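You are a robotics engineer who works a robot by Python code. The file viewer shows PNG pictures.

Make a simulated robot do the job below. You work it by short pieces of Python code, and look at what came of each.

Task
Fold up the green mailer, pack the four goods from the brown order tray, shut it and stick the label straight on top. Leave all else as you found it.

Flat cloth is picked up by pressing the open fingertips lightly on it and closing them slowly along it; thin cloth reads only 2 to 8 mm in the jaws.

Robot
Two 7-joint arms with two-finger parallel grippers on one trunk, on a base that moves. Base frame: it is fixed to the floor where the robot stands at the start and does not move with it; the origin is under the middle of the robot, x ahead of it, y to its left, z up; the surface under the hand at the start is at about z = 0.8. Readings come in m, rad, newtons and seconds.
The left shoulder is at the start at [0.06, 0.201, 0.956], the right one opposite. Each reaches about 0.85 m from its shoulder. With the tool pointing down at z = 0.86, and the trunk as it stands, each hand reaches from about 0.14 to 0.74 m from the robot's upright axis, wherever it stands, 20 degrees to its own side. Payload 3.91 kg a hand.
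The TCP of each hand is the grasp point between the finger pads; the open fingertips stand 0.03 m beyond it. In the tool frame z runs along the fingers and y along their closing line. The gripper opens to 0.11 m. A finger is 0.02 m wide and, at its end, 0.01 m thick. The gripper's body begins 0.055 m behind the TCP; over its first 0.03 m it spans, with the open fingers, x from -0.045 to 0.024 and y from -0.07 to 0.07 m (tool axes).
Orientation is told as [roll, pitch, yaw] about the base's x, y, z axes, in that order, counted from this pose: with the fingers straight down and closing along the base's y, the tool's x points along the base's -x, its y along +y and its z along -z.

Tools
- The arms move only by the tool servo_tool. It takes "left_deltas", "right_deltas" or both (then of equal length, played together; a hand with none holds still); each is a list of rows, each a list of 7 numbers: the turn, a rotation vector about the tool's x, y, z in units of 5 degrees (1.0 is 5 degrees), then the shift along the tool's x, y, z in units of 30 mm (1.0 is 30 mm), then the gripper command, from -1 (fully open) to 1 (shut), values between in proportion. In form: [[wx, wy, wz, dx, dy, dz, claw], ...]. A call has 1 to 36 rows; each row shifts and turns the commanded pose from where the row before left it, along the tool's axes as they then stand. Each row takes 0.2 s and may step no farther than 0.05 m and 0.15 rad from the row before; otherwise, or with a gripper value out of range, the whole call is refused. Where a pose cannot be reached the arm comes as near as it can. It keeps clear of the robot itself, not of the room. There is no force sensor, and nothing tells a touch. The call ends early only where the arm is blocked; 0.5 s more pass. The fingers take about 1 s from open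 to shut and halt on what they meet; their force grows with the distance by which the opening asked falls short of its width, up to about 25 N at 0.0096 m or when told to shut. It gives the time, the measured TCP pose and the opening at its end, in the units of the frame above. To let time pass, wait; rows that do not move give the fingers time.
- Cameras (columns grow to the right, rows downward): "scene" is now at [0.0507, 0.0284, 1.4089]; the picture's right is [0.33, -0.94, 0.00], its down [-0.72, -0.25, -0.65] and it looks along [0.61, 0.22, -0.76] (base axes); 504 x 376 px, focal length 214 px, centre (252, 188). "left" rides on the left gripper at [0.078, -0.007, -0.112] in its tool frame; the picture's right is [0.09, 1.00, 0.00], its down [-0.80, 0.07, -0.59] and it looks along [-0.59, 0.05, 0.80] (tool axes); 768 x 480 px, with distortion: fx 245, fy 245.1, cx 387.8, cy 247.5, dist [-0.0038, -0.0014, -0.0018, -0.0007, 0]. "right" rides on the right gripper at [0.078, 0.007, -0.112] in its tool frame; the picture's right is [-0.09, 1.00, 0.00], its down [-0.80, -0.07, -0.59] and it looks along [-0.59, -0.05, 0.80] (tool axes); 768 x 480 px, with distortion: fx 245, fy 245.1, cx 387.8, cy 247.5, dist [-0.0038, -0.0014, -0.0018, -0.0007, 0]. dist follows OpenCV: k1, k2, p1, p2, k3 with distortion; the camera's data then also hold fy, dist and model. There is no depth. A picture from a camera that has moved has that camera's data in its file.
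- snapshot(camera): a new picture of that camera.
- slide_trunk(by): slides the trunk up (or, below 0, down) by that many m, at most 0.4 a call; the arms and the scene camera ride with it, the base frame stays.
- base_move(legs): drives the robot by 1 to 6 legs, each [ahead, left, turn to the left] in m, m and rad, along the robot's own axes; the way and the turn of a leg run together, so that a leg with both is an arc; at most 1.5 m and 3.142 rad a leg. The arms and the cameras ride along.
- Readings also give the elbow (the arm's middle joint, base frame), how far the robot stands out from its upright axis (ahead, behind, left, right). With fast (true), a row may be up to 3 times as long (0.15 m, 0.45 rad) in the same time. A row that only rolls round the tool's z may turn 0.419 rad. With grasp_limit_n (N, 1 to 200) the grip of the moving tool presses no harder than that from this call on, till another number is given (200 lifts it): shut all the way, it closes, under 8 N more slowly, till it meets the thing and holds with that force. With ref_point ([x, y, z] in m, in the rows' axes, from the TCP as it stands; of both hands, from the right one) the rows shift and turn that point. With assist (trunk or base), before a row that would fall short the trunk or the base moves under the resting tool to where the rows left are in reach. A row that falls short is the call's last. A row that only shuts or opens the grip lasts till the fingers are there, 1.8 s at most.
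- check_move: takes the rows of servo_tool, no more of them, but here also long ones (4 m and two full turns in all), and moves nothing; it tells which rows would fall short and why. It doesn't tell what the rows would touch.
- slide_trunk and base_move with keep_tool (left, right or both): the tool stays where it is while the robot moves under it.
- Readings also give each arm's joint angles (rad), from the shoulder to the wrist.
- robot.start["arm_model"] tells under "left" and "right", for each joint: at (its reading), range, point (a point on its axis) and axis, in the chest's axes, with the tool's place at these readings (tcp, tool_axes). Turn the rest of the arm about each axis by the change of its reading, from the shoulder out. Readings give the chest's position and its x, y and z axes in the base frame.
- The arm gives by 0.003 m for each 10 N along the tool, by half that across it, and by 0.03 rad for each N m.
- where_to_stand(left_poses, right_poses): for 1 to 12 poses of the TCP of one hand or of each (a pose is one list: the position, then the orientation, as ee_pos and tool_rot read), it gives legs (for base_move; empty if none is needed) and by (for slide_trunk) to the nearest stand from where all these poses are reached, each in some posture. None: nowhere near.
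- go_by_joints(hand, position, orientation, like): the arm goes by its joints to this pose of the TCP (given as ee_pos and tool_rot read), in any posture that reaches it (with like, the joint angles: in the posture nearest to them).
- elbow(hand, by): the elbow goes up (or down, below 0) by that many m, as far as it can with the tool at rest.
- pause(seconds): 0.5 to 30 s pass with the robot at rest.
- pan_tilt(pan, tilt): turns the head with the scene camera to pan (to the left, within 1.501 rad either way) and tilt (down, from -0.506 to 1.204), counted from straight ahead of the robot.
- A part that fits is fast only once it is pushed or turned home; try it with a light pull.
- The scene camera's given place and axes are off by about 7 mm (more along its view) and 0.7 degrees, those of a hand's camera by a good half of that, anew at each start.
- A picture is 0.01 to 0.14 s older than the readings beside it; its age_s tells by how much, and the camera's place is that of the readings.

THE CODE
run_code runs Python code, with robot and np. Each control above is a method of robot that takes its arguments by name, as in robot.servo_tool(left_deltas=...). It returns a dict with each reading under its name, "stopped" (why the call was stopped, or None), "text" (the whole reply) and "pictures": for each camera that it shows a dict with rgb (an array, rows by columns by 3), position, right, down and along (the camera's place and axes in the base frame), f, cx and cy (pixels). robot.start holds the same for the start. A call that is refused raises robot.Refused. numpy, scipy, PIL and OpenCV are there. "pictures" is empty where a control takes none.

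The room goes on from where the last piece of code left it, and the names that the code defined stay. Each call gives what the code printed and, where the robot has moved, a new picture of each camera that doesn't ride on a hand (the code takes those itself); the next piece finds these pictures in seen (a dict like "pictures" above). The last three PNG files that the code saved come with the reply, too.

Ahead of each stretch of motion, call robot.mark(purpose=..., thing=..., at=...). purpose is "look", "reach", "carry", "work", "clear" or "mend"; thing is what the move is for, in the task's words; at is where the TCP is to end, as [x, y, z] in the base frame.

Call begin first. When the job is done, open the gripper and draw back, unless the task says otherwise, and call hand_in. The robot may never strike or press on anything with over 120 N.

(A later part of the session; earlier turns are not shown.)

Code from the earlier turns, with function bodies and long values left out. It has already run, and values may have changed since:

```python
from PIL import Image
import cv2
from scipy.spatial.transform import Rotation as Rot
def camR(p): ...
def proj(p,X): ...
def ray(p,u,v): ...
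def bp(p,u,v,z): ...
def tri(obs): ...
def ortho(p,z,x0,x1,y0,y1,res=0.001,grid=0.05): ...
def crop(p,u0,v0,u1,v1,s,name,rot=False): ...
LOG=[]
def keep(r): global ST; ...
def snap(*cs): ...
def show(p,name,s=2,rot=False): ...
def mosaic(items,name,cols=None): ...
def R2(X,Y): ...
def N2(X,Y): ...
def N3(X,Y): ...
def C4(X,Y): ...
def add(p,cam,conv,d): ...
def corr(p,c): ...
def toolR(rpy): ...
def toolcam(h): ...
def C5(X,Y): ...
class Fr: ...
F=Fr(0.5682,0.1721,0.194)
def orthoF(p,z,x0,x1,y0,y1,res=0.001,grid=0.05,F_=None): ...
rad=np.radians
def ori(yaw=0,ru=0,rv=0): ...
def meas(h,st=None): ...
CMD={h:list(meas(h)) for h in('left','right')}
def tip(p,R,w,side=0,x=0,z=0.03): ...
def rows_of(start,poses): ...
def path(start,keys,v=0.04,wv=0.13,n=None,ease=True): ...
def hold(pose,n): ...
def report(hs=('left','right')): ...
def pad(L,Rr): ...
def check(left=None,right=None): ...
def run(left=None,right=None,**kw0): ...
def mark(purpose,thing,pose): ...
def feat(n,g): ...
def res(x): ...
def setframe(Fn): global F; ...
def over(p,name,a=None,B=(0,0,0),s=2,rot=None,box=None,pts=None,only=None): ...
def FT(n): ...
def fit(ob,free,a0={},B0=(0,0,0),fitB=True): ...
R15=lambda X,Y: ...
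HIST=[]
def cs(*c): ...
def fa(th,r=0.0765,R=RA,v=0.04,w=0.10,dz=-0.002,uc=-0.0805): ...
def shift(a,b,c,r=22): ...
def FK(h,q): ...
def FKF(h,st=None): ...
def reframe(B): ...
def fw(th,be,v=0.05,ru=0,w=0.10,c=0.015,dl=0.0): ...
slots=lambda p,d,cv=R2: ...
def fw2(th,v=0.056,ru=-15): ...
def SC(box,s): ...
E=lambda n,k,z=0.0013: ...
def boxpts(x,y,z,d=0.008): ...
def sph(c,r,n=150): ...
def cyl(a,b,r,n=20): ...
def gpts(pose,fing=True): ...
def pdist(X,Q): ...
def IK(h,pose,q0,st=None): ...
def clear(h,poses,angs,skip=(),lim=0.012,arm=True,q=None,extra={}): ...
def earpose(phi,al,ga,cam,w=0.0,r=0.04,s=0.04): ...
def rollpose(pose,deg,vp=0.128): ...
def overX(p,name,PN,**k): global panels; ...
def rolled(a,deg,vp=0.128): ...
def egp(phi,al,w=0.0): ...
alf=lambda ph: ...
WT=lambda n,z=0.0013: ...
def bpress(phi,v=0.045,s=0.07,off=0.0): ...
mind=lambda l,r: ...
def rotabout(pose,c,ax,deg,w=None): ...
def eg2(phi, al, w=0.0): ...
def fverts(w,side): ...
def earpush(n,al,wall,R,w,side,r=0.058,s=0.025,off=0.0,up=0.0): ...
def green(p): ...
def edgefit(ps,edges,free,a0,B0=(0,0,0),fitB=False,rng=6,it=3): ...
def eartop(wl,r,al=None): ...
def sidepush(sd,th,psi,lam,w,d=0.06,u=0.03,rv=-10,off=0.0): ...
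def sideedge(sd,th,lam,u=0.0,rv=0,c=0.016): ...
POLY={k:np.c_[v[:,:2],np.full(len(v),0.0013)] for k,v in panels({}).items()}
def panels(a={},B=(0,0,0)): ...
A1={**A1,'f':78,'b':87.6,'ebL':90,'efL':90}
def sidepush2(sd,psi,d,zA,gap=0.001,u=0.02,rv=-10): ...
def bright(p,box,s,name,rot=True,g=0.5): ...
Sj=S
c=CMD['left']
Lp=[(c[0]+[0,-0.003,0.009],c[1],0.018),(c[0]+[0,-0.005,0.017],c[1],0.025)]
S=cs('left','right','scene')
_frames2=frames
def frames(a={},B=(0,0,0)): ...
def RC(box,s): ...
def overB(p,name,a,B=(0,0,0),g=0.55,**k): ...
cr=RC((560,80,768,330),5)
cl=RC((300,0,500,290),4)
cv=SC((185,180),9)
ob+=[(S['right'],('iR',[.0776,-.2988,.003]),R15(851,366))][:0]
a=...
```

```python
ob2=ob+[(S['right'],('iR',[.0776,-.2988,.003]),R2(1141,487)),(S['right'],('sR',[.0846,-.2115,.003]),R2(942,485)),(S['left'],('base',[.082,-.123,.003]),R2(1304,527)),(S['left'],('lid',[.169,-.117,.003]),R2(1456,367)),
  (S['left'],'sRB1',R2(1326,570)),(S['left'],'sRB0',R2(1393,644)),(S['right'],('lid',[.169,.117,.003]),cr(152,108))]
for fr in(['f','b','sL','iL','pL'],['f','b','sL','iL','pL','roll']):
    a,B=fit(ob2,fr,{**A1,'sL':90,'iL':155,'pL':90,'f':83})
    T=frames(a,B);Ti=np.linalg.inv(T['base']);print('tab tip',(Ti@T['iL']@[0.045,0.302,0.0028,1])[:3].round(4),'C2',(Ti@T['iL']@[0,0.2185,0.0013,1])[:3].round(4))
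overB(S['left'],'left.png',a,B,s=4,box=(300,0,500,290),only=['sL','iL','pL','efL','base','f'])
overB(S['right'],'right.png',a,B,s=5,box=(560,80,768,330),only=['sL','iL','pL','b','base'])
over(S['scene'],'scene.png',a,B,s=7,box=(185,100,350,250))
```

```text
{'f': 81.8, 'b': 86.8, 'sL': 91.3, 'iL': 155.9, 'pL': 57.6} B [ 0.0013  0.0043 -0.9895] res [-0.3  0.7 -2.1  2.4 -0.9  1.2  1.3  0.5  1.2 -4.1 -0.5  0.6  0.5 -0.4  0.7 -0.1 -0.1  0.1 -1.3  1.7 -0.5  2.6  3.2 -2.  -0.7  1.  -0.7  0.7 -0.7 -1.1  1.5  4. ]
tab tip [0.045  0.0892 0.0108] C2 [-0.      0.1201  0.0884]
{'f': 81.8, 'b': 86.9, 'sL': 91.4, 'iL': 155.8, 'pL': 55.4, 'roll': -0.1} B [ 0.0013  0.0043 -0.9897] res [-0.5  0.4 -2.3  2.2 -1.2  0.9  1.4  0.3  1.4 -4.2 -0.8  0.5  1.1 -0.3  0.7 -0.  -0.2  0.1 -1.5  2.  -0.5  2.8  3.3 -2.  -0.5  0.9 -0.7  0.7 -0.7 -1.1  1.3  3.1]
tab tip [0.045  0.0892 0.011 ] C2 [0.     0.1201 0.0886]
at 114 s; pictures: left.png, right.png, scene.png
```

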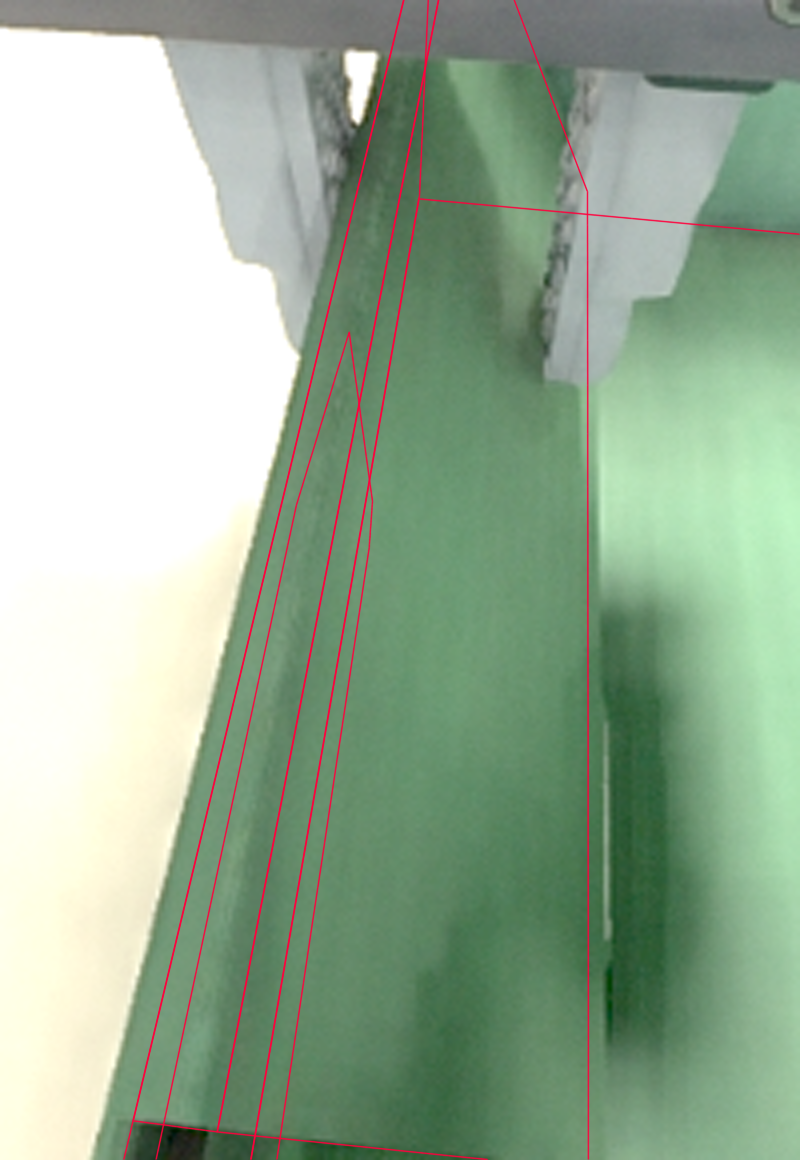

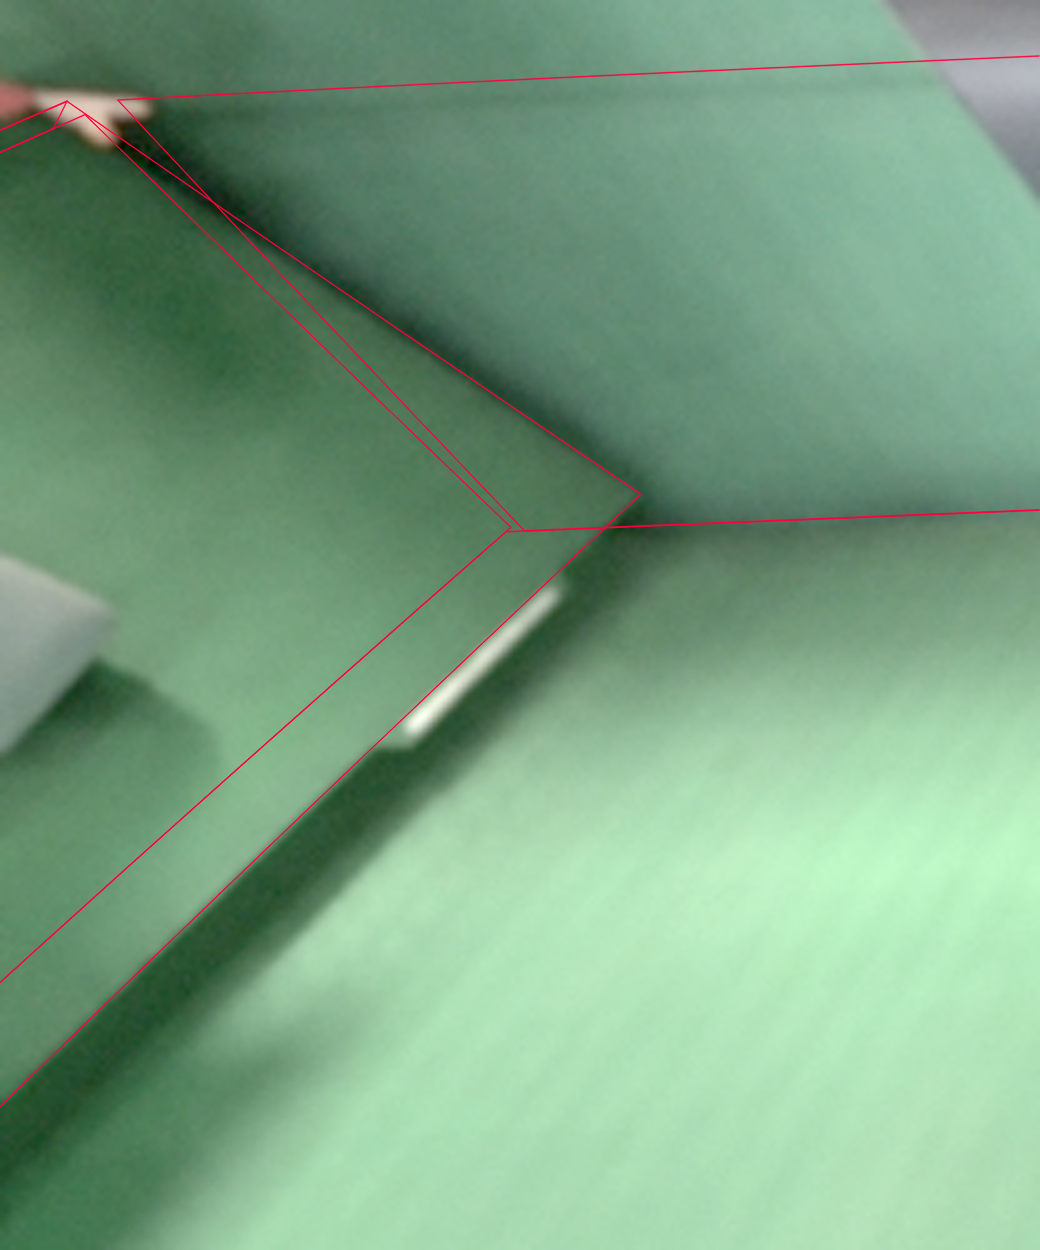

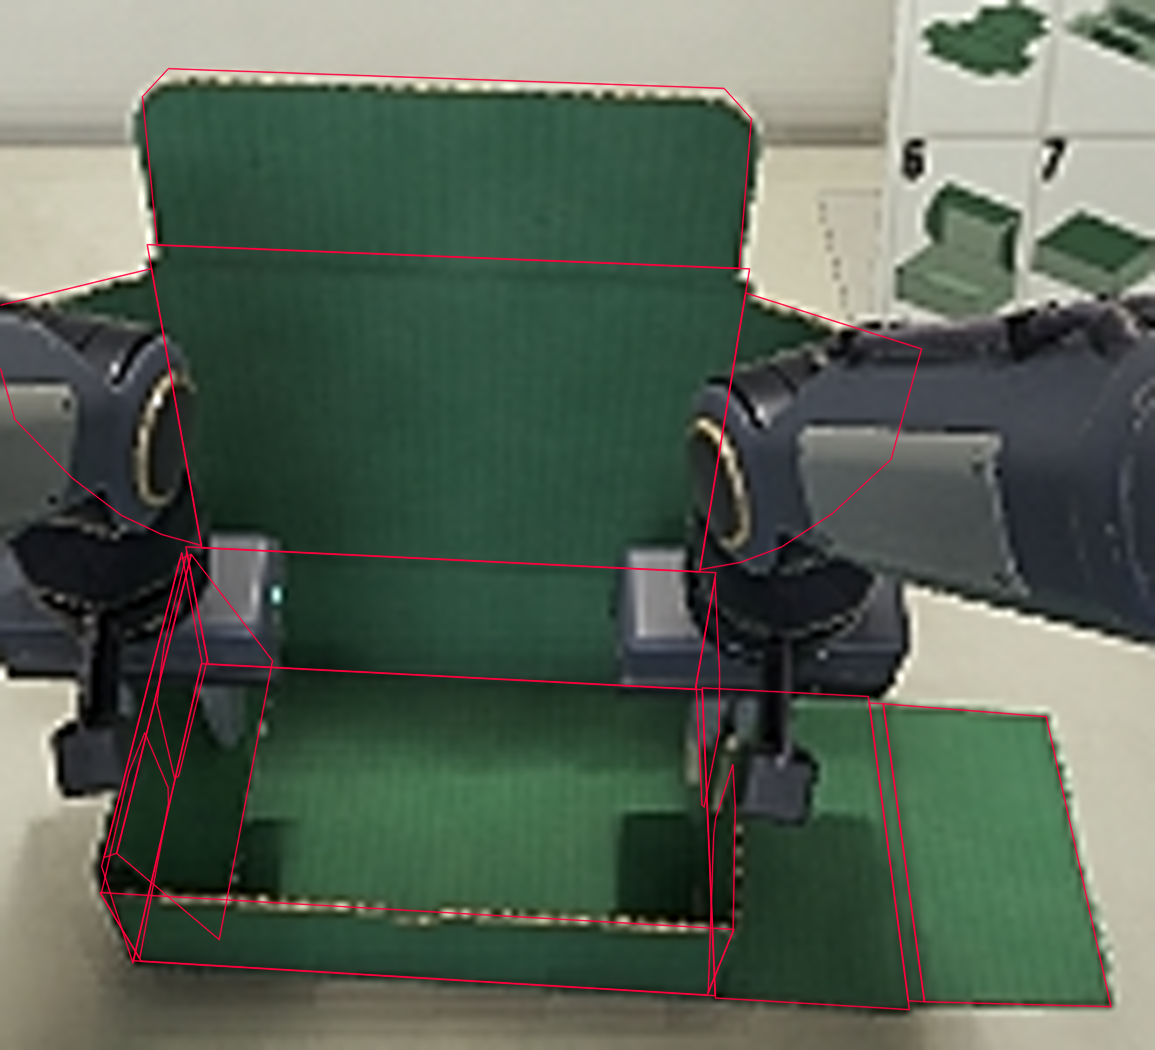

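```python
import inspect
S=cs('left','right','scene')
for k in S: print(k, S[k]['rgb'].shape)
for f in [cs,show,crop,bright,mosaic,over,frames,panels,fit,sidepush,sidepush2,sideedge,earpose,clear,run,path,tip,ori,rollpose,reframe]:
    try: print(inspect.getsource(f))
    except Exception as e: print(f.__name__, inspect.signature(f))
print(A1); print(CMD)
```

```text
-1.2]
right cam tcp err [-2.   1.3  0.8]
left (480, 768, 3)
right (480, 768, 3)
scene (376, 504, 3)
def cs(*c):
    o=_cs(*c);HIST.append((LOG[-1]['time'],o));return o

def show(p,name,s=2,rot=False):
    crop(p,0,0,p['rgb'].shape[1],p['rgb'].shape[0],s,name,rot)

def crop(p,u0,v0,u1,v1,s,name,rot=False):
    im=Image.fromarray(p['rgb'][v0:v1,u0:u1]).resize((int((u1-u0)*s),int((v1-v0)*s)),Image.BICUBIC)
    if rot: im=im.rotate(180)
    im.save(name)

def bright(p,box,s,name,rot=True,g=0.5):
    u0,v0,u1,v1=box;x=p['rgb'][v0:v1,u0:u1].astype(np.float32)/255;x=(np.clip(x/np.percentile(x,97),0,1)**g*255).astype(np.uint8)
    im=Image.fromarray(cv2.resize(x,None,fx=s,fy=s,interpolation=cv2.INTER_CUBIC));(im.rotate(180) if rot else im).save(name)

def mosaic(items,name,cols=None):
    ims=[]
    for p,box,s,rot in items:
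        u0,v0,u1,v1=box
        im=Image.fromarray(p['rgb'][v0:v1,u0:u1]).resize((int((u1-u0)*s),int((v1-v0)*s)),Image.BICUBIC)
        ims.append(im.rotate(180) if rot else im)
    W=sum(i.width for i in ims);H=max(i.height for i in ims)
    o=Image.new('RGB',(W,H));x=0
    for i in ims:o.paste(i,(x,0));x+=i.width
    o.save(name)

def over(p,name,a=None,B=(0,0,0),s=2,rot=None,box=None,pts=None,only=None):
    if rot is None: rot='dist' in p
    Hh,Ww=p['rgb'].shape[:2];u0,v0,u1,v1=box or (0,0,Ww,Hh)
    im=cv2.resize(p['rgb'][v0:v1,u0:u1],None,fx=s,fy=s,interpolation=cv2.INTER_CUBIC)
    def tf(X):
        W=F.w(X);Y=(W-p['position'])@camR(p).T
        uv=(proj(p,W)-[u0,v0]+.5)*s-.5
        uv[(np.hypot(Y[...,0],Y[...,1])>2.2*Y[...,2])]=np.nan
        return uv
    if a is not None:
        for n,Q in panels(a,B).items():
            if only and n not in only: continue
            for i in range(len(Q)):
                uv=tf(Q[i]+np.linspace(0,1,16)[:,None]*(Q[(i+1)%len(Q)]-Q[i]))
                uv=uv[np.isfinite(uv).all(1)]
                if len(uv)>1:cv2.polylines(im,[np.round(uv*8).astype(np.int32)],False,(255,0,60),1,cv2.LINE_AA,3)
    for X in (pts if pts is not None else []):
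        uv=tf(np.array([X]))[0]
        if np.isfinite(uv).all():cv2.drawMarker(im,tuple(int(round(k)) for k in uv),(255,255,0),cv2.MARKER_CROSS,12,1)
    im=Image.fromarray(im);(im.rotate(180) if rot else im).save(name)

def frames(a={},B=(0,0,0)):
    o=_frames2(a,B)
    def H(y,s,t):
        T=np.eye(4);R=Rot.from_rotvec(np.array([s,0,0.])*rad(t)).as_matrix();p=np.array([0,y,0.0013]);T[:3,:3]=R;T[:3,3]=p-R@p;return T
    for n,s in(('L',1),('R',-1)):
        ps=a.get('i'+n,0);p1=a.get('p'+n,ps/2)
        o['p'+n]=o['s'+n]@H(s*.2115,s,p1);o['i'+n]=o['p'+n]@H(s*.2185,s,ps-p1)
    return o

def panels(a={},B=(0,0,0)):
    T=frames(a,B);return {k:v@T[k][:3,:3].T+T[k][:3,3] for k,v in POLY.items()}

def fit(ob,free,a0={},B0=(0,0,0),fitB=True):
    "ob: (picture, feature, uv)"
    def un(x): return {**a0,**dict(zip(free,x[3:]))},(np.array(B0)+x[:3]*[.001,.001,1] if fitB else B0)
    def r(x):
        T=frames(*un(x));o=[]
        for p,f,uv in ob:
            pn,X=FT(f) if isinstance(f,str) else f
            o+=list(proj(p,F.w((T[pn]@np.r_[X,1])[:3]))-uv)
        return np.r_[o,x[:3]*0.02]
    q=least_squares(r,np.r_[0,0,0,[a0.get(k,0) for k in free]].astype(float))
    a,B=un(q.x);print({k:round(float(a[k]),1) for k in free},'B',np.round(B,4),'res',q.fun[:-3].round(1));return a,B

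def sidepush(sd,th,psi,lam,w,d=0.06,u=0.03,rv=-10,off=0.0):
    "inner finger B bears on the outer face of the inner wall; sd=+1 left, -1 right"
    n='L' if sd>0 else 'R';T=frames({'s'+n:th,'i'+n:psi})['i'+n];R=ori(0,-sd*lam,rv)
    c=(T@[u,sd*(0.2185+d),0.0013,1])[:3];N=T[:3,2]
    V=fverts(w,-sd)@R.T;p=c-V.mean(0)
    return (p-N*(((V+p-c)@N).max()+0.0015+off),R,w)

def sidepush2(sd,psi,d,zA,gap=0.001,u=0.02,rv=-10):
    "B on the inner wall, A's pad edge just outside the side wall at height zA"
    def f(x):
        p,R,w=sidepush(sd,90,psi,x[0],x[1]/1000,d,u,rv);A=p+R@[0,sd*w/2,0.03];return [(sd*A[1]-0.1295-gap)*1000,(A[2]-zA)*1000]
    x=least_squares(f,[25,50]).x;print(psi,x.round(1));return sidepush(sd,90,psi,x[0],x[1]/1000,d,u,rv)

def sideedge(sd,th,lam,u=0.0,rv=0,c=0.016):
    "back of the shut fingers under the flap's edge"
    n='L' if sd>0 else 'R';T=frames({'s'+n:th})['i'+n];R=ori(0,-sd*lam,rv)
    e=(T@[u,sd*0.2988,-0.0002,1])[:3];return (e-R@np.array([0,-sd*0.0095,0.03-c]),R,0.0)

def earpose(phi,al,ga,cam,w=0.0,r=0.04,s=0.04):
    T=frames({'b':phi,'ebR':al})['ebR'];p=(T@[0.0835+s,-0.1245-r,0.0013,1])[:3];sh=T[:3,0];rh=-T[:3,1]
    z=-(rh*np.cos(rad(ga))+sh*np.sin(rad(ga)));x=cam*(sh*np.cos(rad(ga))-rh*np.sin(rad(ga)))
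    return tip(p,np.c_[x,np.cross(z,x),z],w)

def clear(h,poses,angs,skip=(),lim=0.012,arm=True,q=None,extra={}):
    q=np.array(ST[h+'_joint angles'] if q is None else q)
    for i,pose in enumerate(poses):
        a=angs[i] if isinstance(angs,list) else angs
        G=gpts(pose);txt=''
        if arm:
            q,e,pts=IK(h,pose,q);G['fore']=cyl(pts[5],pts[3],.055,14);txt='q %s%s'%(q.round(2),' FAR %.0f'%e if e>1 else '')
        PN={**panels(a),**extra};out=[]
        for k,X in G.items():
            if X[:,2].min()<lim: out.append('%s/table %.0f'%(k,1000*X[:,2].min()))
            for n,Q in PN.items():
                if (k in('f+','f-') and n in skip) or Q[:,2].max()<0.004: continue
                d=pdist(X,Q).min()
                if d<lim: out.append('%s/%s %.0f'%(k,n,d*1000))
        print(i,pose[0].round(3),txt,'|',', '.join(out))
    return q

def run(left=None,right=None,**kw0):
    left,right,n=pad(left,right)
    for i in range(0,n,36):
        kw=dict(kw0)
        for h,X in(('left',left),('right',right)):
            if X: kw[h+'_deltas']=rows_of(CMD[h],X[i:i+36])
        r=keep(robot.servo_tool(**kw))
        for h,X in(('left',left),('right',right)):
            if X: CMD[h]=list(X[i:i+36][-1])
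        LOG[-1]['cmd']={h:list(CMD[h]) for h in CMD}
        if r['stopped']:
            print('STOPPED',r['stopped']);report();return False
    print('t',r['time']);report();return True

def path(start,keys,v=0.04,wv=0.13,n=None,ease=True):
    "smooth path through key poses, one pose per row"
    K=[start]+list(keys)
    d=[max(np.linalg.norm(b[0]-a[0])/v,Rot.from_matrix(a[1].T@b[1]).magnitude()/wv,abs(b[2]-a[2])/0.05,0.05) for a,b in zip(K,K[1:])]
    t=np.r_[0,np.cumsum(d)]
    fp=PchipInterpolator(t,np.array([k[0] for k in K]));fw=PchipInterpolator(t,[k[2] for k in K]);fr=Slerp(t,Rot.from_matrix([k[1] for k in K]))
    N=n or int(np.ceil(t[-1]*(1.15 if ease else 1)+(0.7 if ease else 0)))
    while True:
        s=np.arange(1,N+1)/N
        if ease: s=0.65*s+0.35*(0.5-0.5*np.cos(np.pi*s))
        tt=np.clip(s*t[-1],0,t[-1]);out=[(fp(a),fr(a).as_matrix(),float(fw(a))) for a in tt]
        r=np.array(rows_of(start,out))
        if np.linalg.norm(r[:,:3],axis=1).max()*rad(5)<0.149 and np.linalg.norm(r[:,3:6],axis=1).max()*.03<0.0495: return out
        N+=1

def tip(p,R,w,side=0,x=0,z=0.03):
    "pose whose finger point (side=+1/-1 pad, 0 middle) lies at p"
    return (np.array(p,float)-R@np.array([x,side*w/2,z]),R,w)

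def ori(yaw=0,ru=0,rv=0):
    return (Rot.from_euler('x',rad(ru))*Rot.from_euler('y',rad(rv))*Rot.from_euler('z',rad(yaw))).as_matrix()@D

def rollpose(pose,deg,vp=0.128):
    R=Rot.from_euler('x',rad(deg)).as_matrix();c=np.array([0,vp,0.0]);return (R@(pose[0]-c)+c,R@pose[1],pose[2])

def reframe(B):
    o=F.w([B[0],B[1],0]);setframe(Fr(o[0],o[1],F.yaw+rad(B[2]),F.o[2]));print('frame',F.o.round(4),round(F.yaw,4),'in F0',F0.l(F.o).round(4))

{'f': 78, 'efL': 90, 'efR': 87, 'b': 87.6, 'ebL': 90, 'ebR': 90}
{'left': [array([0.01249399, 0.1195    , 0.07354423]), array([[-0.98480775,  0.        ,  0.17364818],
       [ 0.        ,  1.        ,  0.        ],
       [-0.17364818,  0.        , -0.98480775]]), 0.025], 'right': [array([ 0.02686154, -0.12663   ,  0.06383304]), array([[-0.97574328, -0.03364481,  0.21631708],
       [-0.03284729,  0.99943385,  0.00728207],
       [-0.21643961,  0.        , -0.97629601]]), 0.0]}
at 114 s; pictures: none, as the robot has not moved
```

```python
show(S['left'],'l.png',2,True); show(S['right'],'r.png',2,True); crop(S['scene'],170,130,430,330,5,'s.png')
print({k:v.tolist() for k,v in POLY.items()})
```

```text
{'base': [[-0.0835, -0.128, 0.0013], [-0.0835, 0.128, 0.0013], [0.0835, 0.128, 0.0013], [0.0835, -0.128, 0.0013]], 'f': [[-0.0835, -0.1245, 0.0013], [-0.166, -0.1245, 0.0013], [-0.166, 0.1245, 0.0013], [-0.0835, 0.1245, 0.0013]], 'b': [[0.0835, -0.1245, 0.0013], [0.1675, -0.1245, 0.0013], [0.1675, 0.1245, 0.0013], [0.0835, 0.1245, 0.0013]], 'lid': [[0.1675, -0.117, 0.0013], [0.333, -0.117, 0.0013], [0.333, 0.117, 0.0013], [0.1675, 0.117, 0.0013]], 'flap': [[0.333, -0.113, 0.0013], [0.395, -0.109, 0.0013], [0.406, -0.098, 0.0013], [0.406, 0.098, 0.0013], [0.395, 0.109, 0.0013], [0.333, 0.113, 0.0013]], 'efL': [[-0.087, 0.1245, 0.0013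], [-0.087, 0.199, 0.0013], [-0.093, 0.2044, 0.0013], [-0.1485, 0.2044, 0.0013], [-0.16, 0.18, 0.0013], [-0.164, 0.1245, 0.0013]], 'ebL': [[0.087, 0.1245, 0.0013], [0.087, 0.199, 0.0013], [0.093, 0.2044, 0.0013], [0.1485, 0.2044, 0.0013], [0.16, 0.18, 0.0013], [0.164, 0.1245, 0.0013]], 'sL': [[-0.0846, 0.128, 0.0013], [-0.0846, 0.2115, 0.0013], [0.0846, 0.2115, 0.0013], [0.0846, 0.128, 0.0013]], 'iL': [[-0.0805, 0.2185, 0.0013], [-0.0776, 0.2988, 0.0013], [0.0776, 0.2988, 0.0013], [0.0805, 0.2185, 0.0013]], 'wL': [[0.169, 0.117, 0.0013], [0.175, 0.135, 0.0013], [0.186, 0.152, 0.0013], [0.208, 0.171, 0.0013], [0.241, 0.19, 0.0013], [0.299, 0.19, 0.0013], [0.322, 0.117, 0.0013]], 'efR': [[-0.087, -0.1245, 0.0013], [-0.087, -0.199, 0.0013], [-0.093, -0.2044, 0.0013], [-0.1485, -0.2044, 0.0013], [-0.16, -0.18, 0.0013], [-0.164, -0.1245, 0.0013]], 'ebR': [[0.087, -0.1245, 0.0013], [0.087, -0.199, 0.0013], [0.093, -0.2044, 0.0013], [0.1485, -0.2044, 0.0013], [0.16, -0.18, 0.0013], [0.164, -0.1245, 0.0013]], 'sR': [[-0.0846, -0.128, 0.0013], [-0.0846, -0.2115, 0.0013], [0.0846, -0.2115, 0.0013], [0.0846, -0.128, 0.0013]], 'iR': [[-0.0805, -0.2185, 0.0013], [-0.0776, -0.2988, 0.0013], [0.0776, -0.2988, 0.0013], [0.0805, -0.2185, 0.0013]], 'wR': [[0.169, -0.117, 0.0013], [0.175, -0.135, 0.0013], [0.186, -0.152, 0.0013], [0.208, -0.171, 0.0013], [0.241, -0.19, 0.0013], [0.299, -0.19, 0.0013], [0.322, -0.117, 0.0013]], 'pL': [[-0.0805, 0.2115, 0.0013], [-0.0805, 0.2185, 0.0013], [0.0805, 0.2185, 0.0013], [0.0805, 0.2115, 0.0013]], 'pR': [[-0.0805, -0.2115, 0.0013], [-0.0805, -0.2185, 0.0013], [0.0805, -0.2185, 0.0013], [0.0805, -0.2115, 0.0013]]}
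at 114 s; pictures: l.png, r.png, s.png
```

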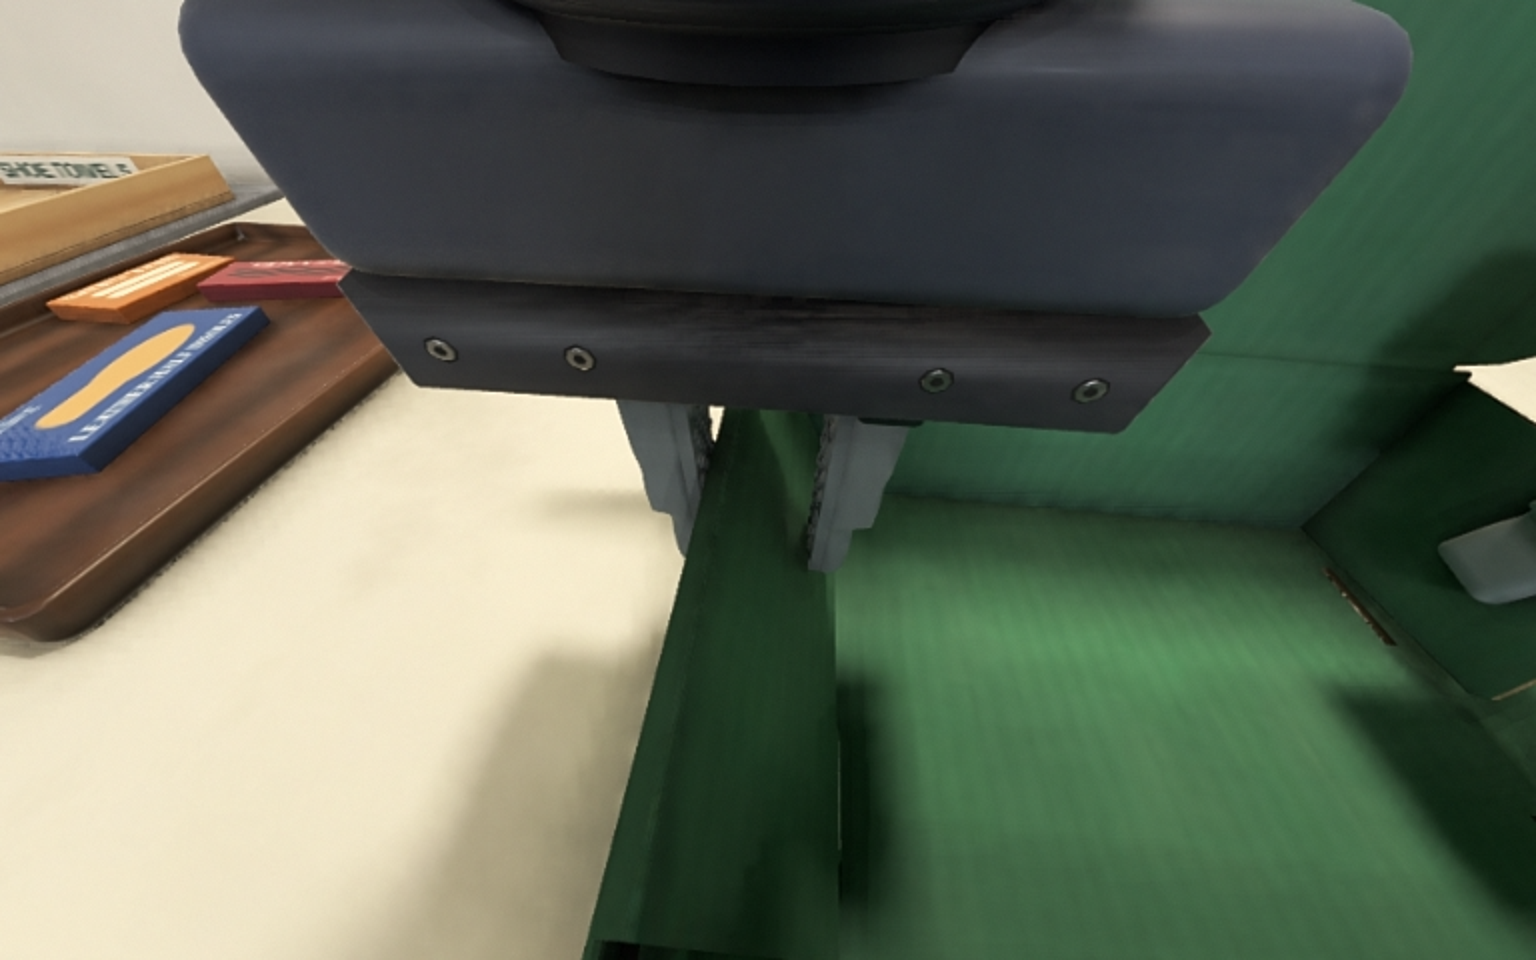

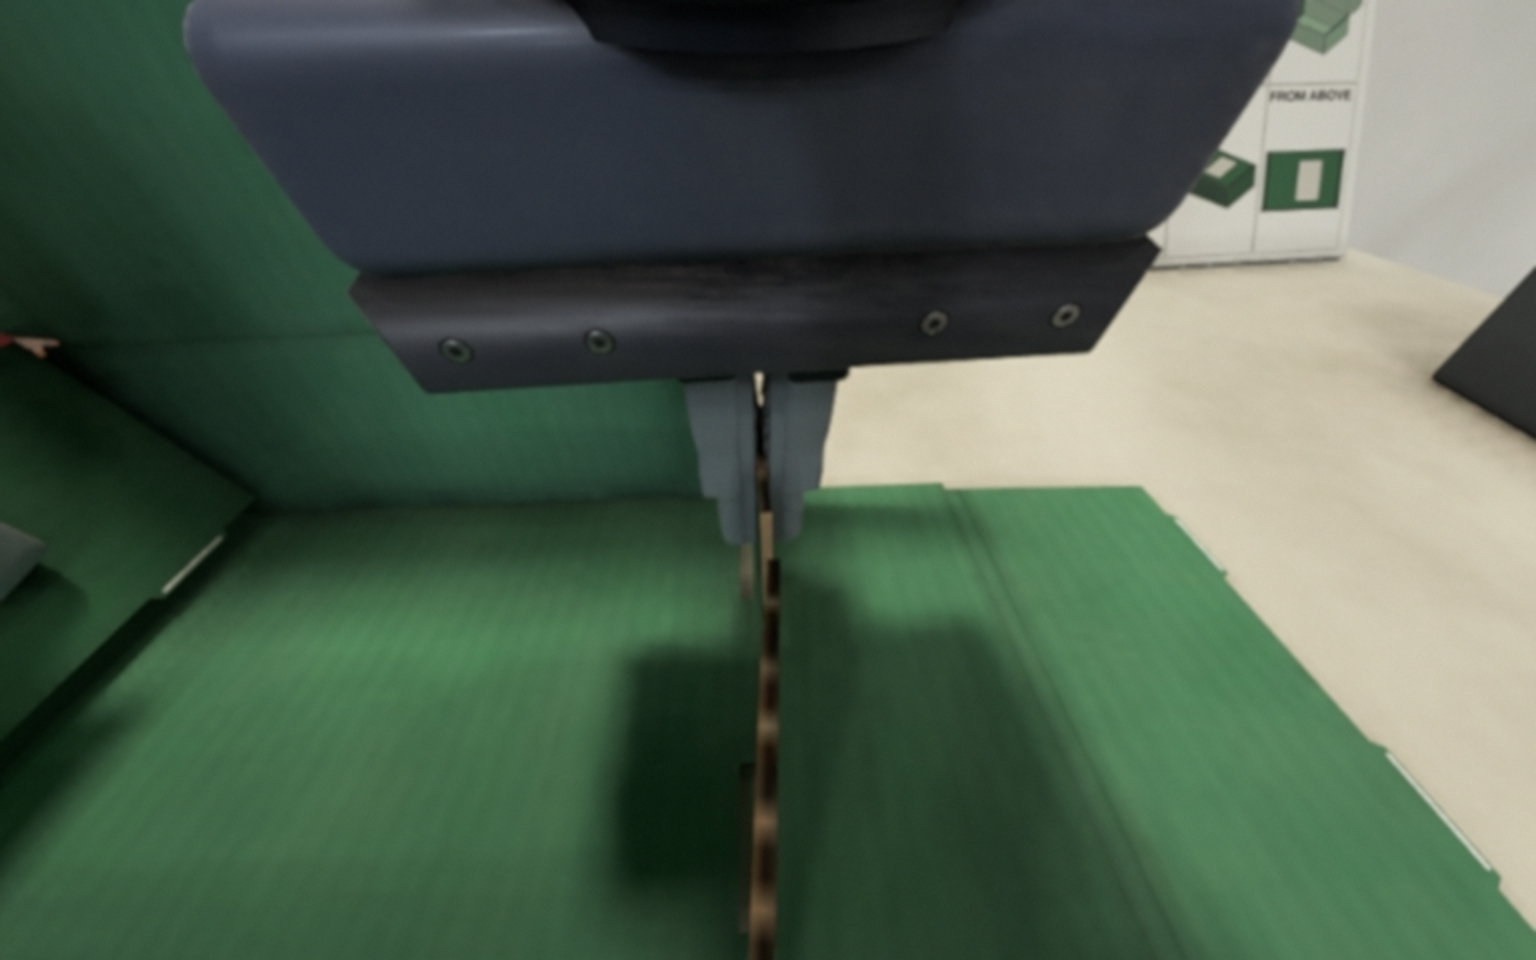

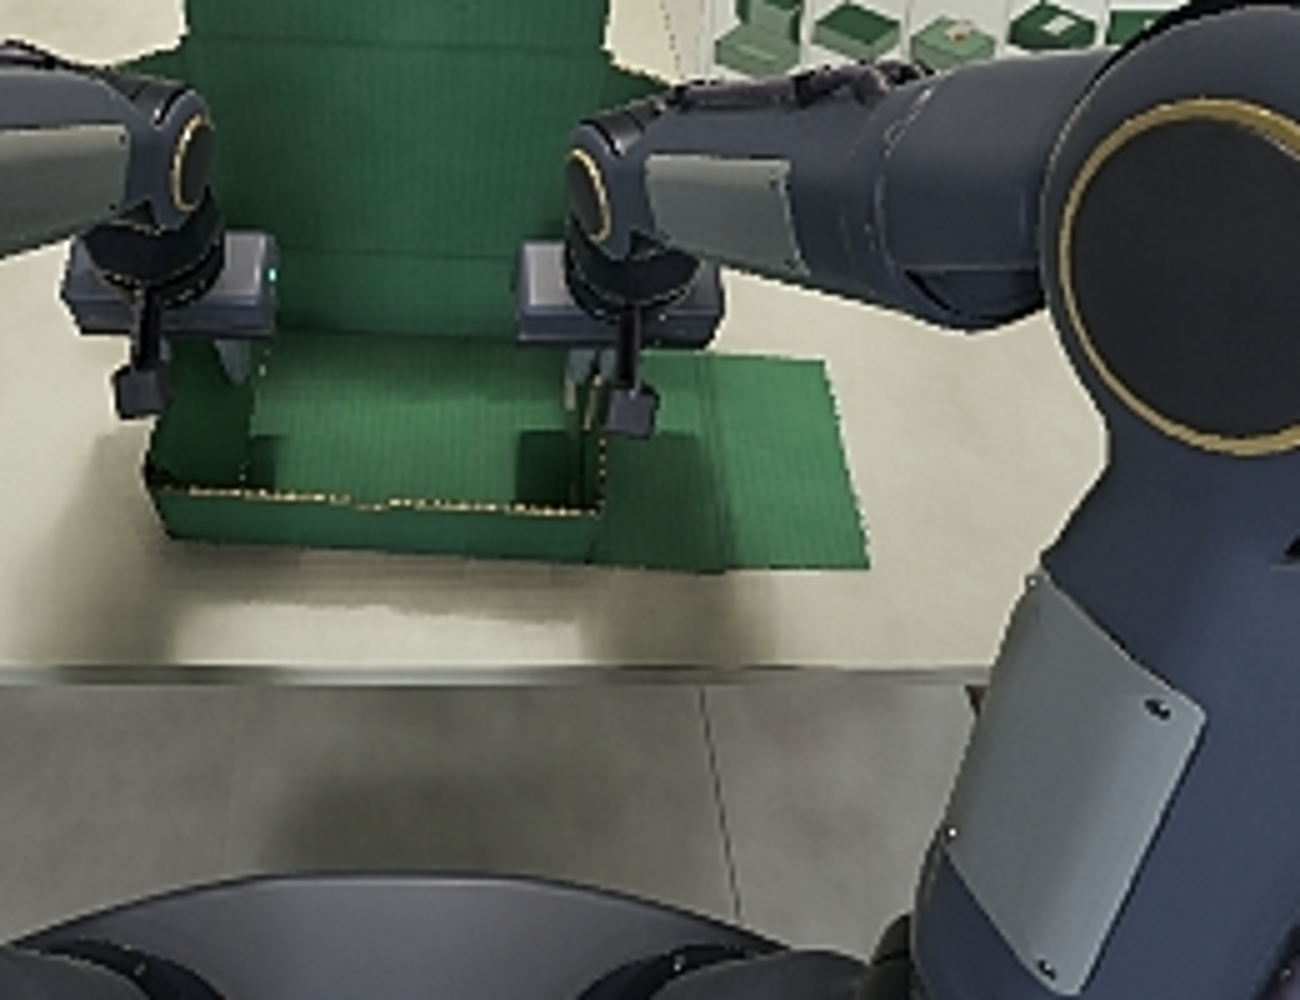

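```python
Bc=(0.0013,0.004,-1.0)
a={'f':82,'b':87.6,'efL':89,'efR':87,'ebL':89,'ebR':90,'sL':91,'iL':155,'pL':60}
over(S['right'],'r.png',a,Bc,2); over(S['left'],'l.png',a,Bc,2); over(S['scene'],'s.png',a,Bc,6,box=(185,160,365,260))
for l in LOG[-9:]:
    print(round(l['time'],1),{k:(np.round(F.l(np.array(v)),4).tolist() if k.endswith('ee_pos') else v) for k,v in l.items() if k.startswith('left') and ('ee_pos' in k or 'open' in k or 'grip' in k)}, l.get('cmd',{}).get('left',[0,0,0])[0], l.get('cmd',{}).get('left',[0,0,0])[2])
print([round(h[0],1) for h in HIST[-8:]])
```

```text
84.8 {'left_ee_pos': [-0.0169, 0.2592, 0.0347]} [-0.00030473  0.26026393  0.02834443] 0.1
91.3 {'left_ee_pos': [-0.0724, 0.0715, 0.0613]} [-0.06393879  0.07642355  0.06233562] 0.0
97.3 {'left_ee_pos': [0.0362, 0.0709, 0.0559]} [0.04449157 0.07322949 0.05578733] 0.0
100.4 {'left_ee_pos': [-0.0474, 0.1255, 0.1088]} [-0.03608951  0.12837194  0.10674377] 0
103.1 {'left_ee_pos': [-0.0185, 0.338, 0.0444]} [-0.          0.34046984  0.04364032] 0.0
107.2 {'left_ee_pos': [0.0143, 0.1669, 0.1403]} [0.02479055 0.16961144 0.13849791] 0.085
109.6 {'left_ee_pos': [0.0136, 0.1184, 0.0941]} [0.01249399 0.11855195 0.09006351] 0.056421691090690305
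112.1 {'left_ee_pos': [0.0115, 0.1169, 0.0788]} [0.01249399 0.1245     0.05654423] 0.0
113.5 {'left_ee_pos': [0.0129, 0.1201, 0.075]} [0.01249399 0.1195     0.07354423] 0.025
[97.3, 100.4, 103.1, 107.2, 109.6, 112.1, 113.5, 113.5]
at 114 s; pictures: r.png, l.png, s.png
```

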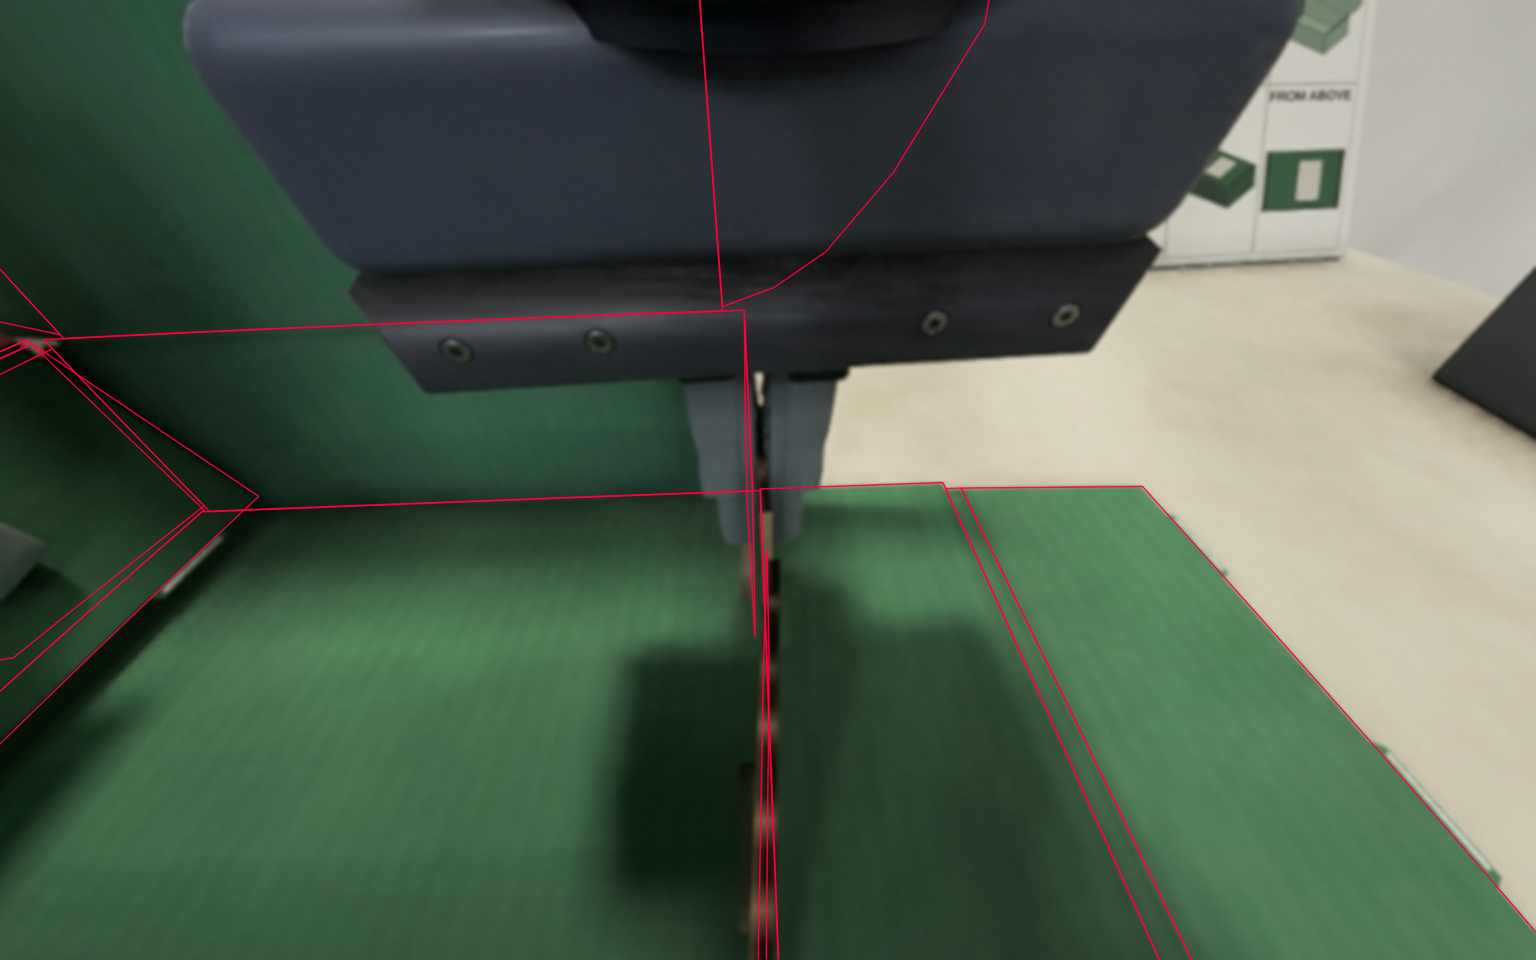

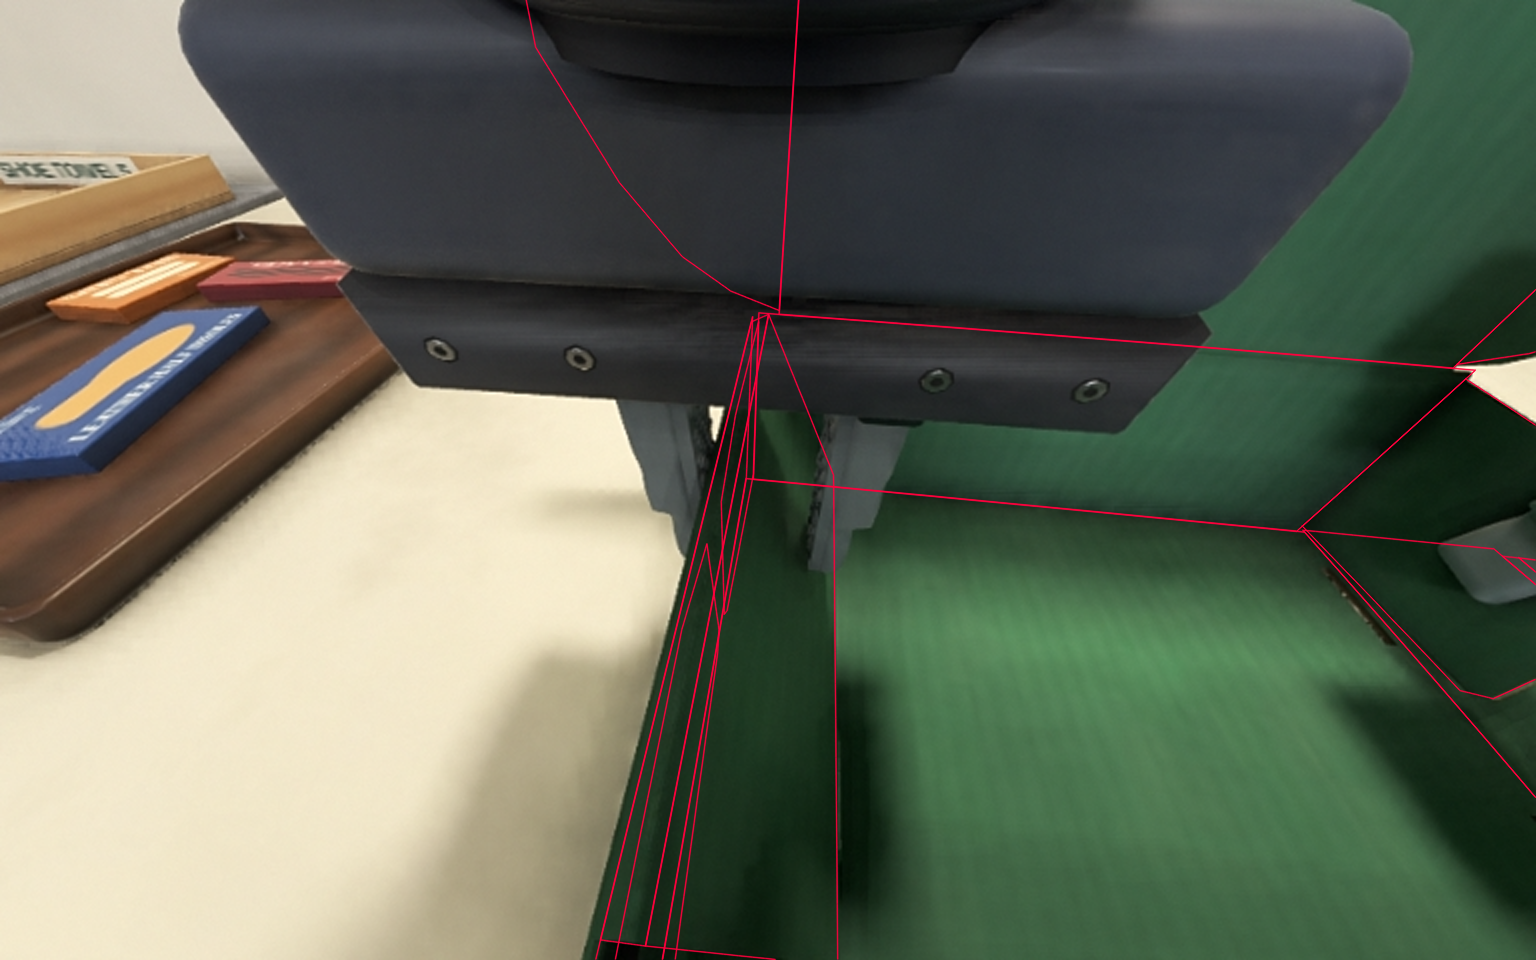

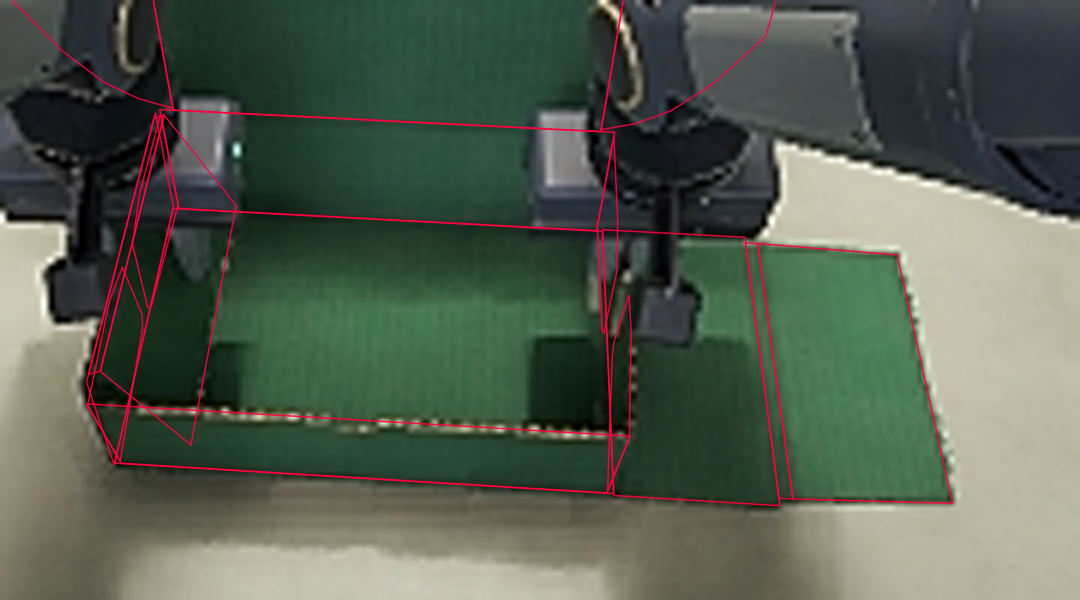

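```python
its=[]
for t,o in HIST[-7:]:
    print(round(t,1),list(o))
    if 'right' in o: its.append((o['right'],(350,120,420,260),4,True))
mosaic(its,'r.png')
its=[(o['left'],(330,0,500,90),3,True) for t,o in HIST[-4:-1] if 'left' in o]
mosaic(its,'l.png')
bright(S['left'],(340,0,500,60),9,'b.png')
print(LOG[-1].keys())
```

```text
100.4 ['left', 'scene']
103.1 ['left', 'scene']
107.2 ['left', 'right', 'scene']
109.6 ['left', 'right', 'scene']
112.1 ['left', 'right', 'scene']
113.5 ['left', 'right', 'scene']
113.5 ['left', 'right', 'scene']
dict_keys(['stopped', 'time', 'left_ee_pos', 'left_tool_rot', 'left_width', 'left_joint angles', 'left_elbow', 'right_ee_pos', 'right_tool_rot', 'right_width', 'right_joint angles', 'right_elbow', "left joints allow a turn about the tool's z of", 'trunk travel left (down, up)', 'robot x, y, heading', 'stands out', 'chest position', 'chest axes', 'head pan, tilt', 'cmd'])
at 114 s; pictures: r.png, l.png, b.png
```

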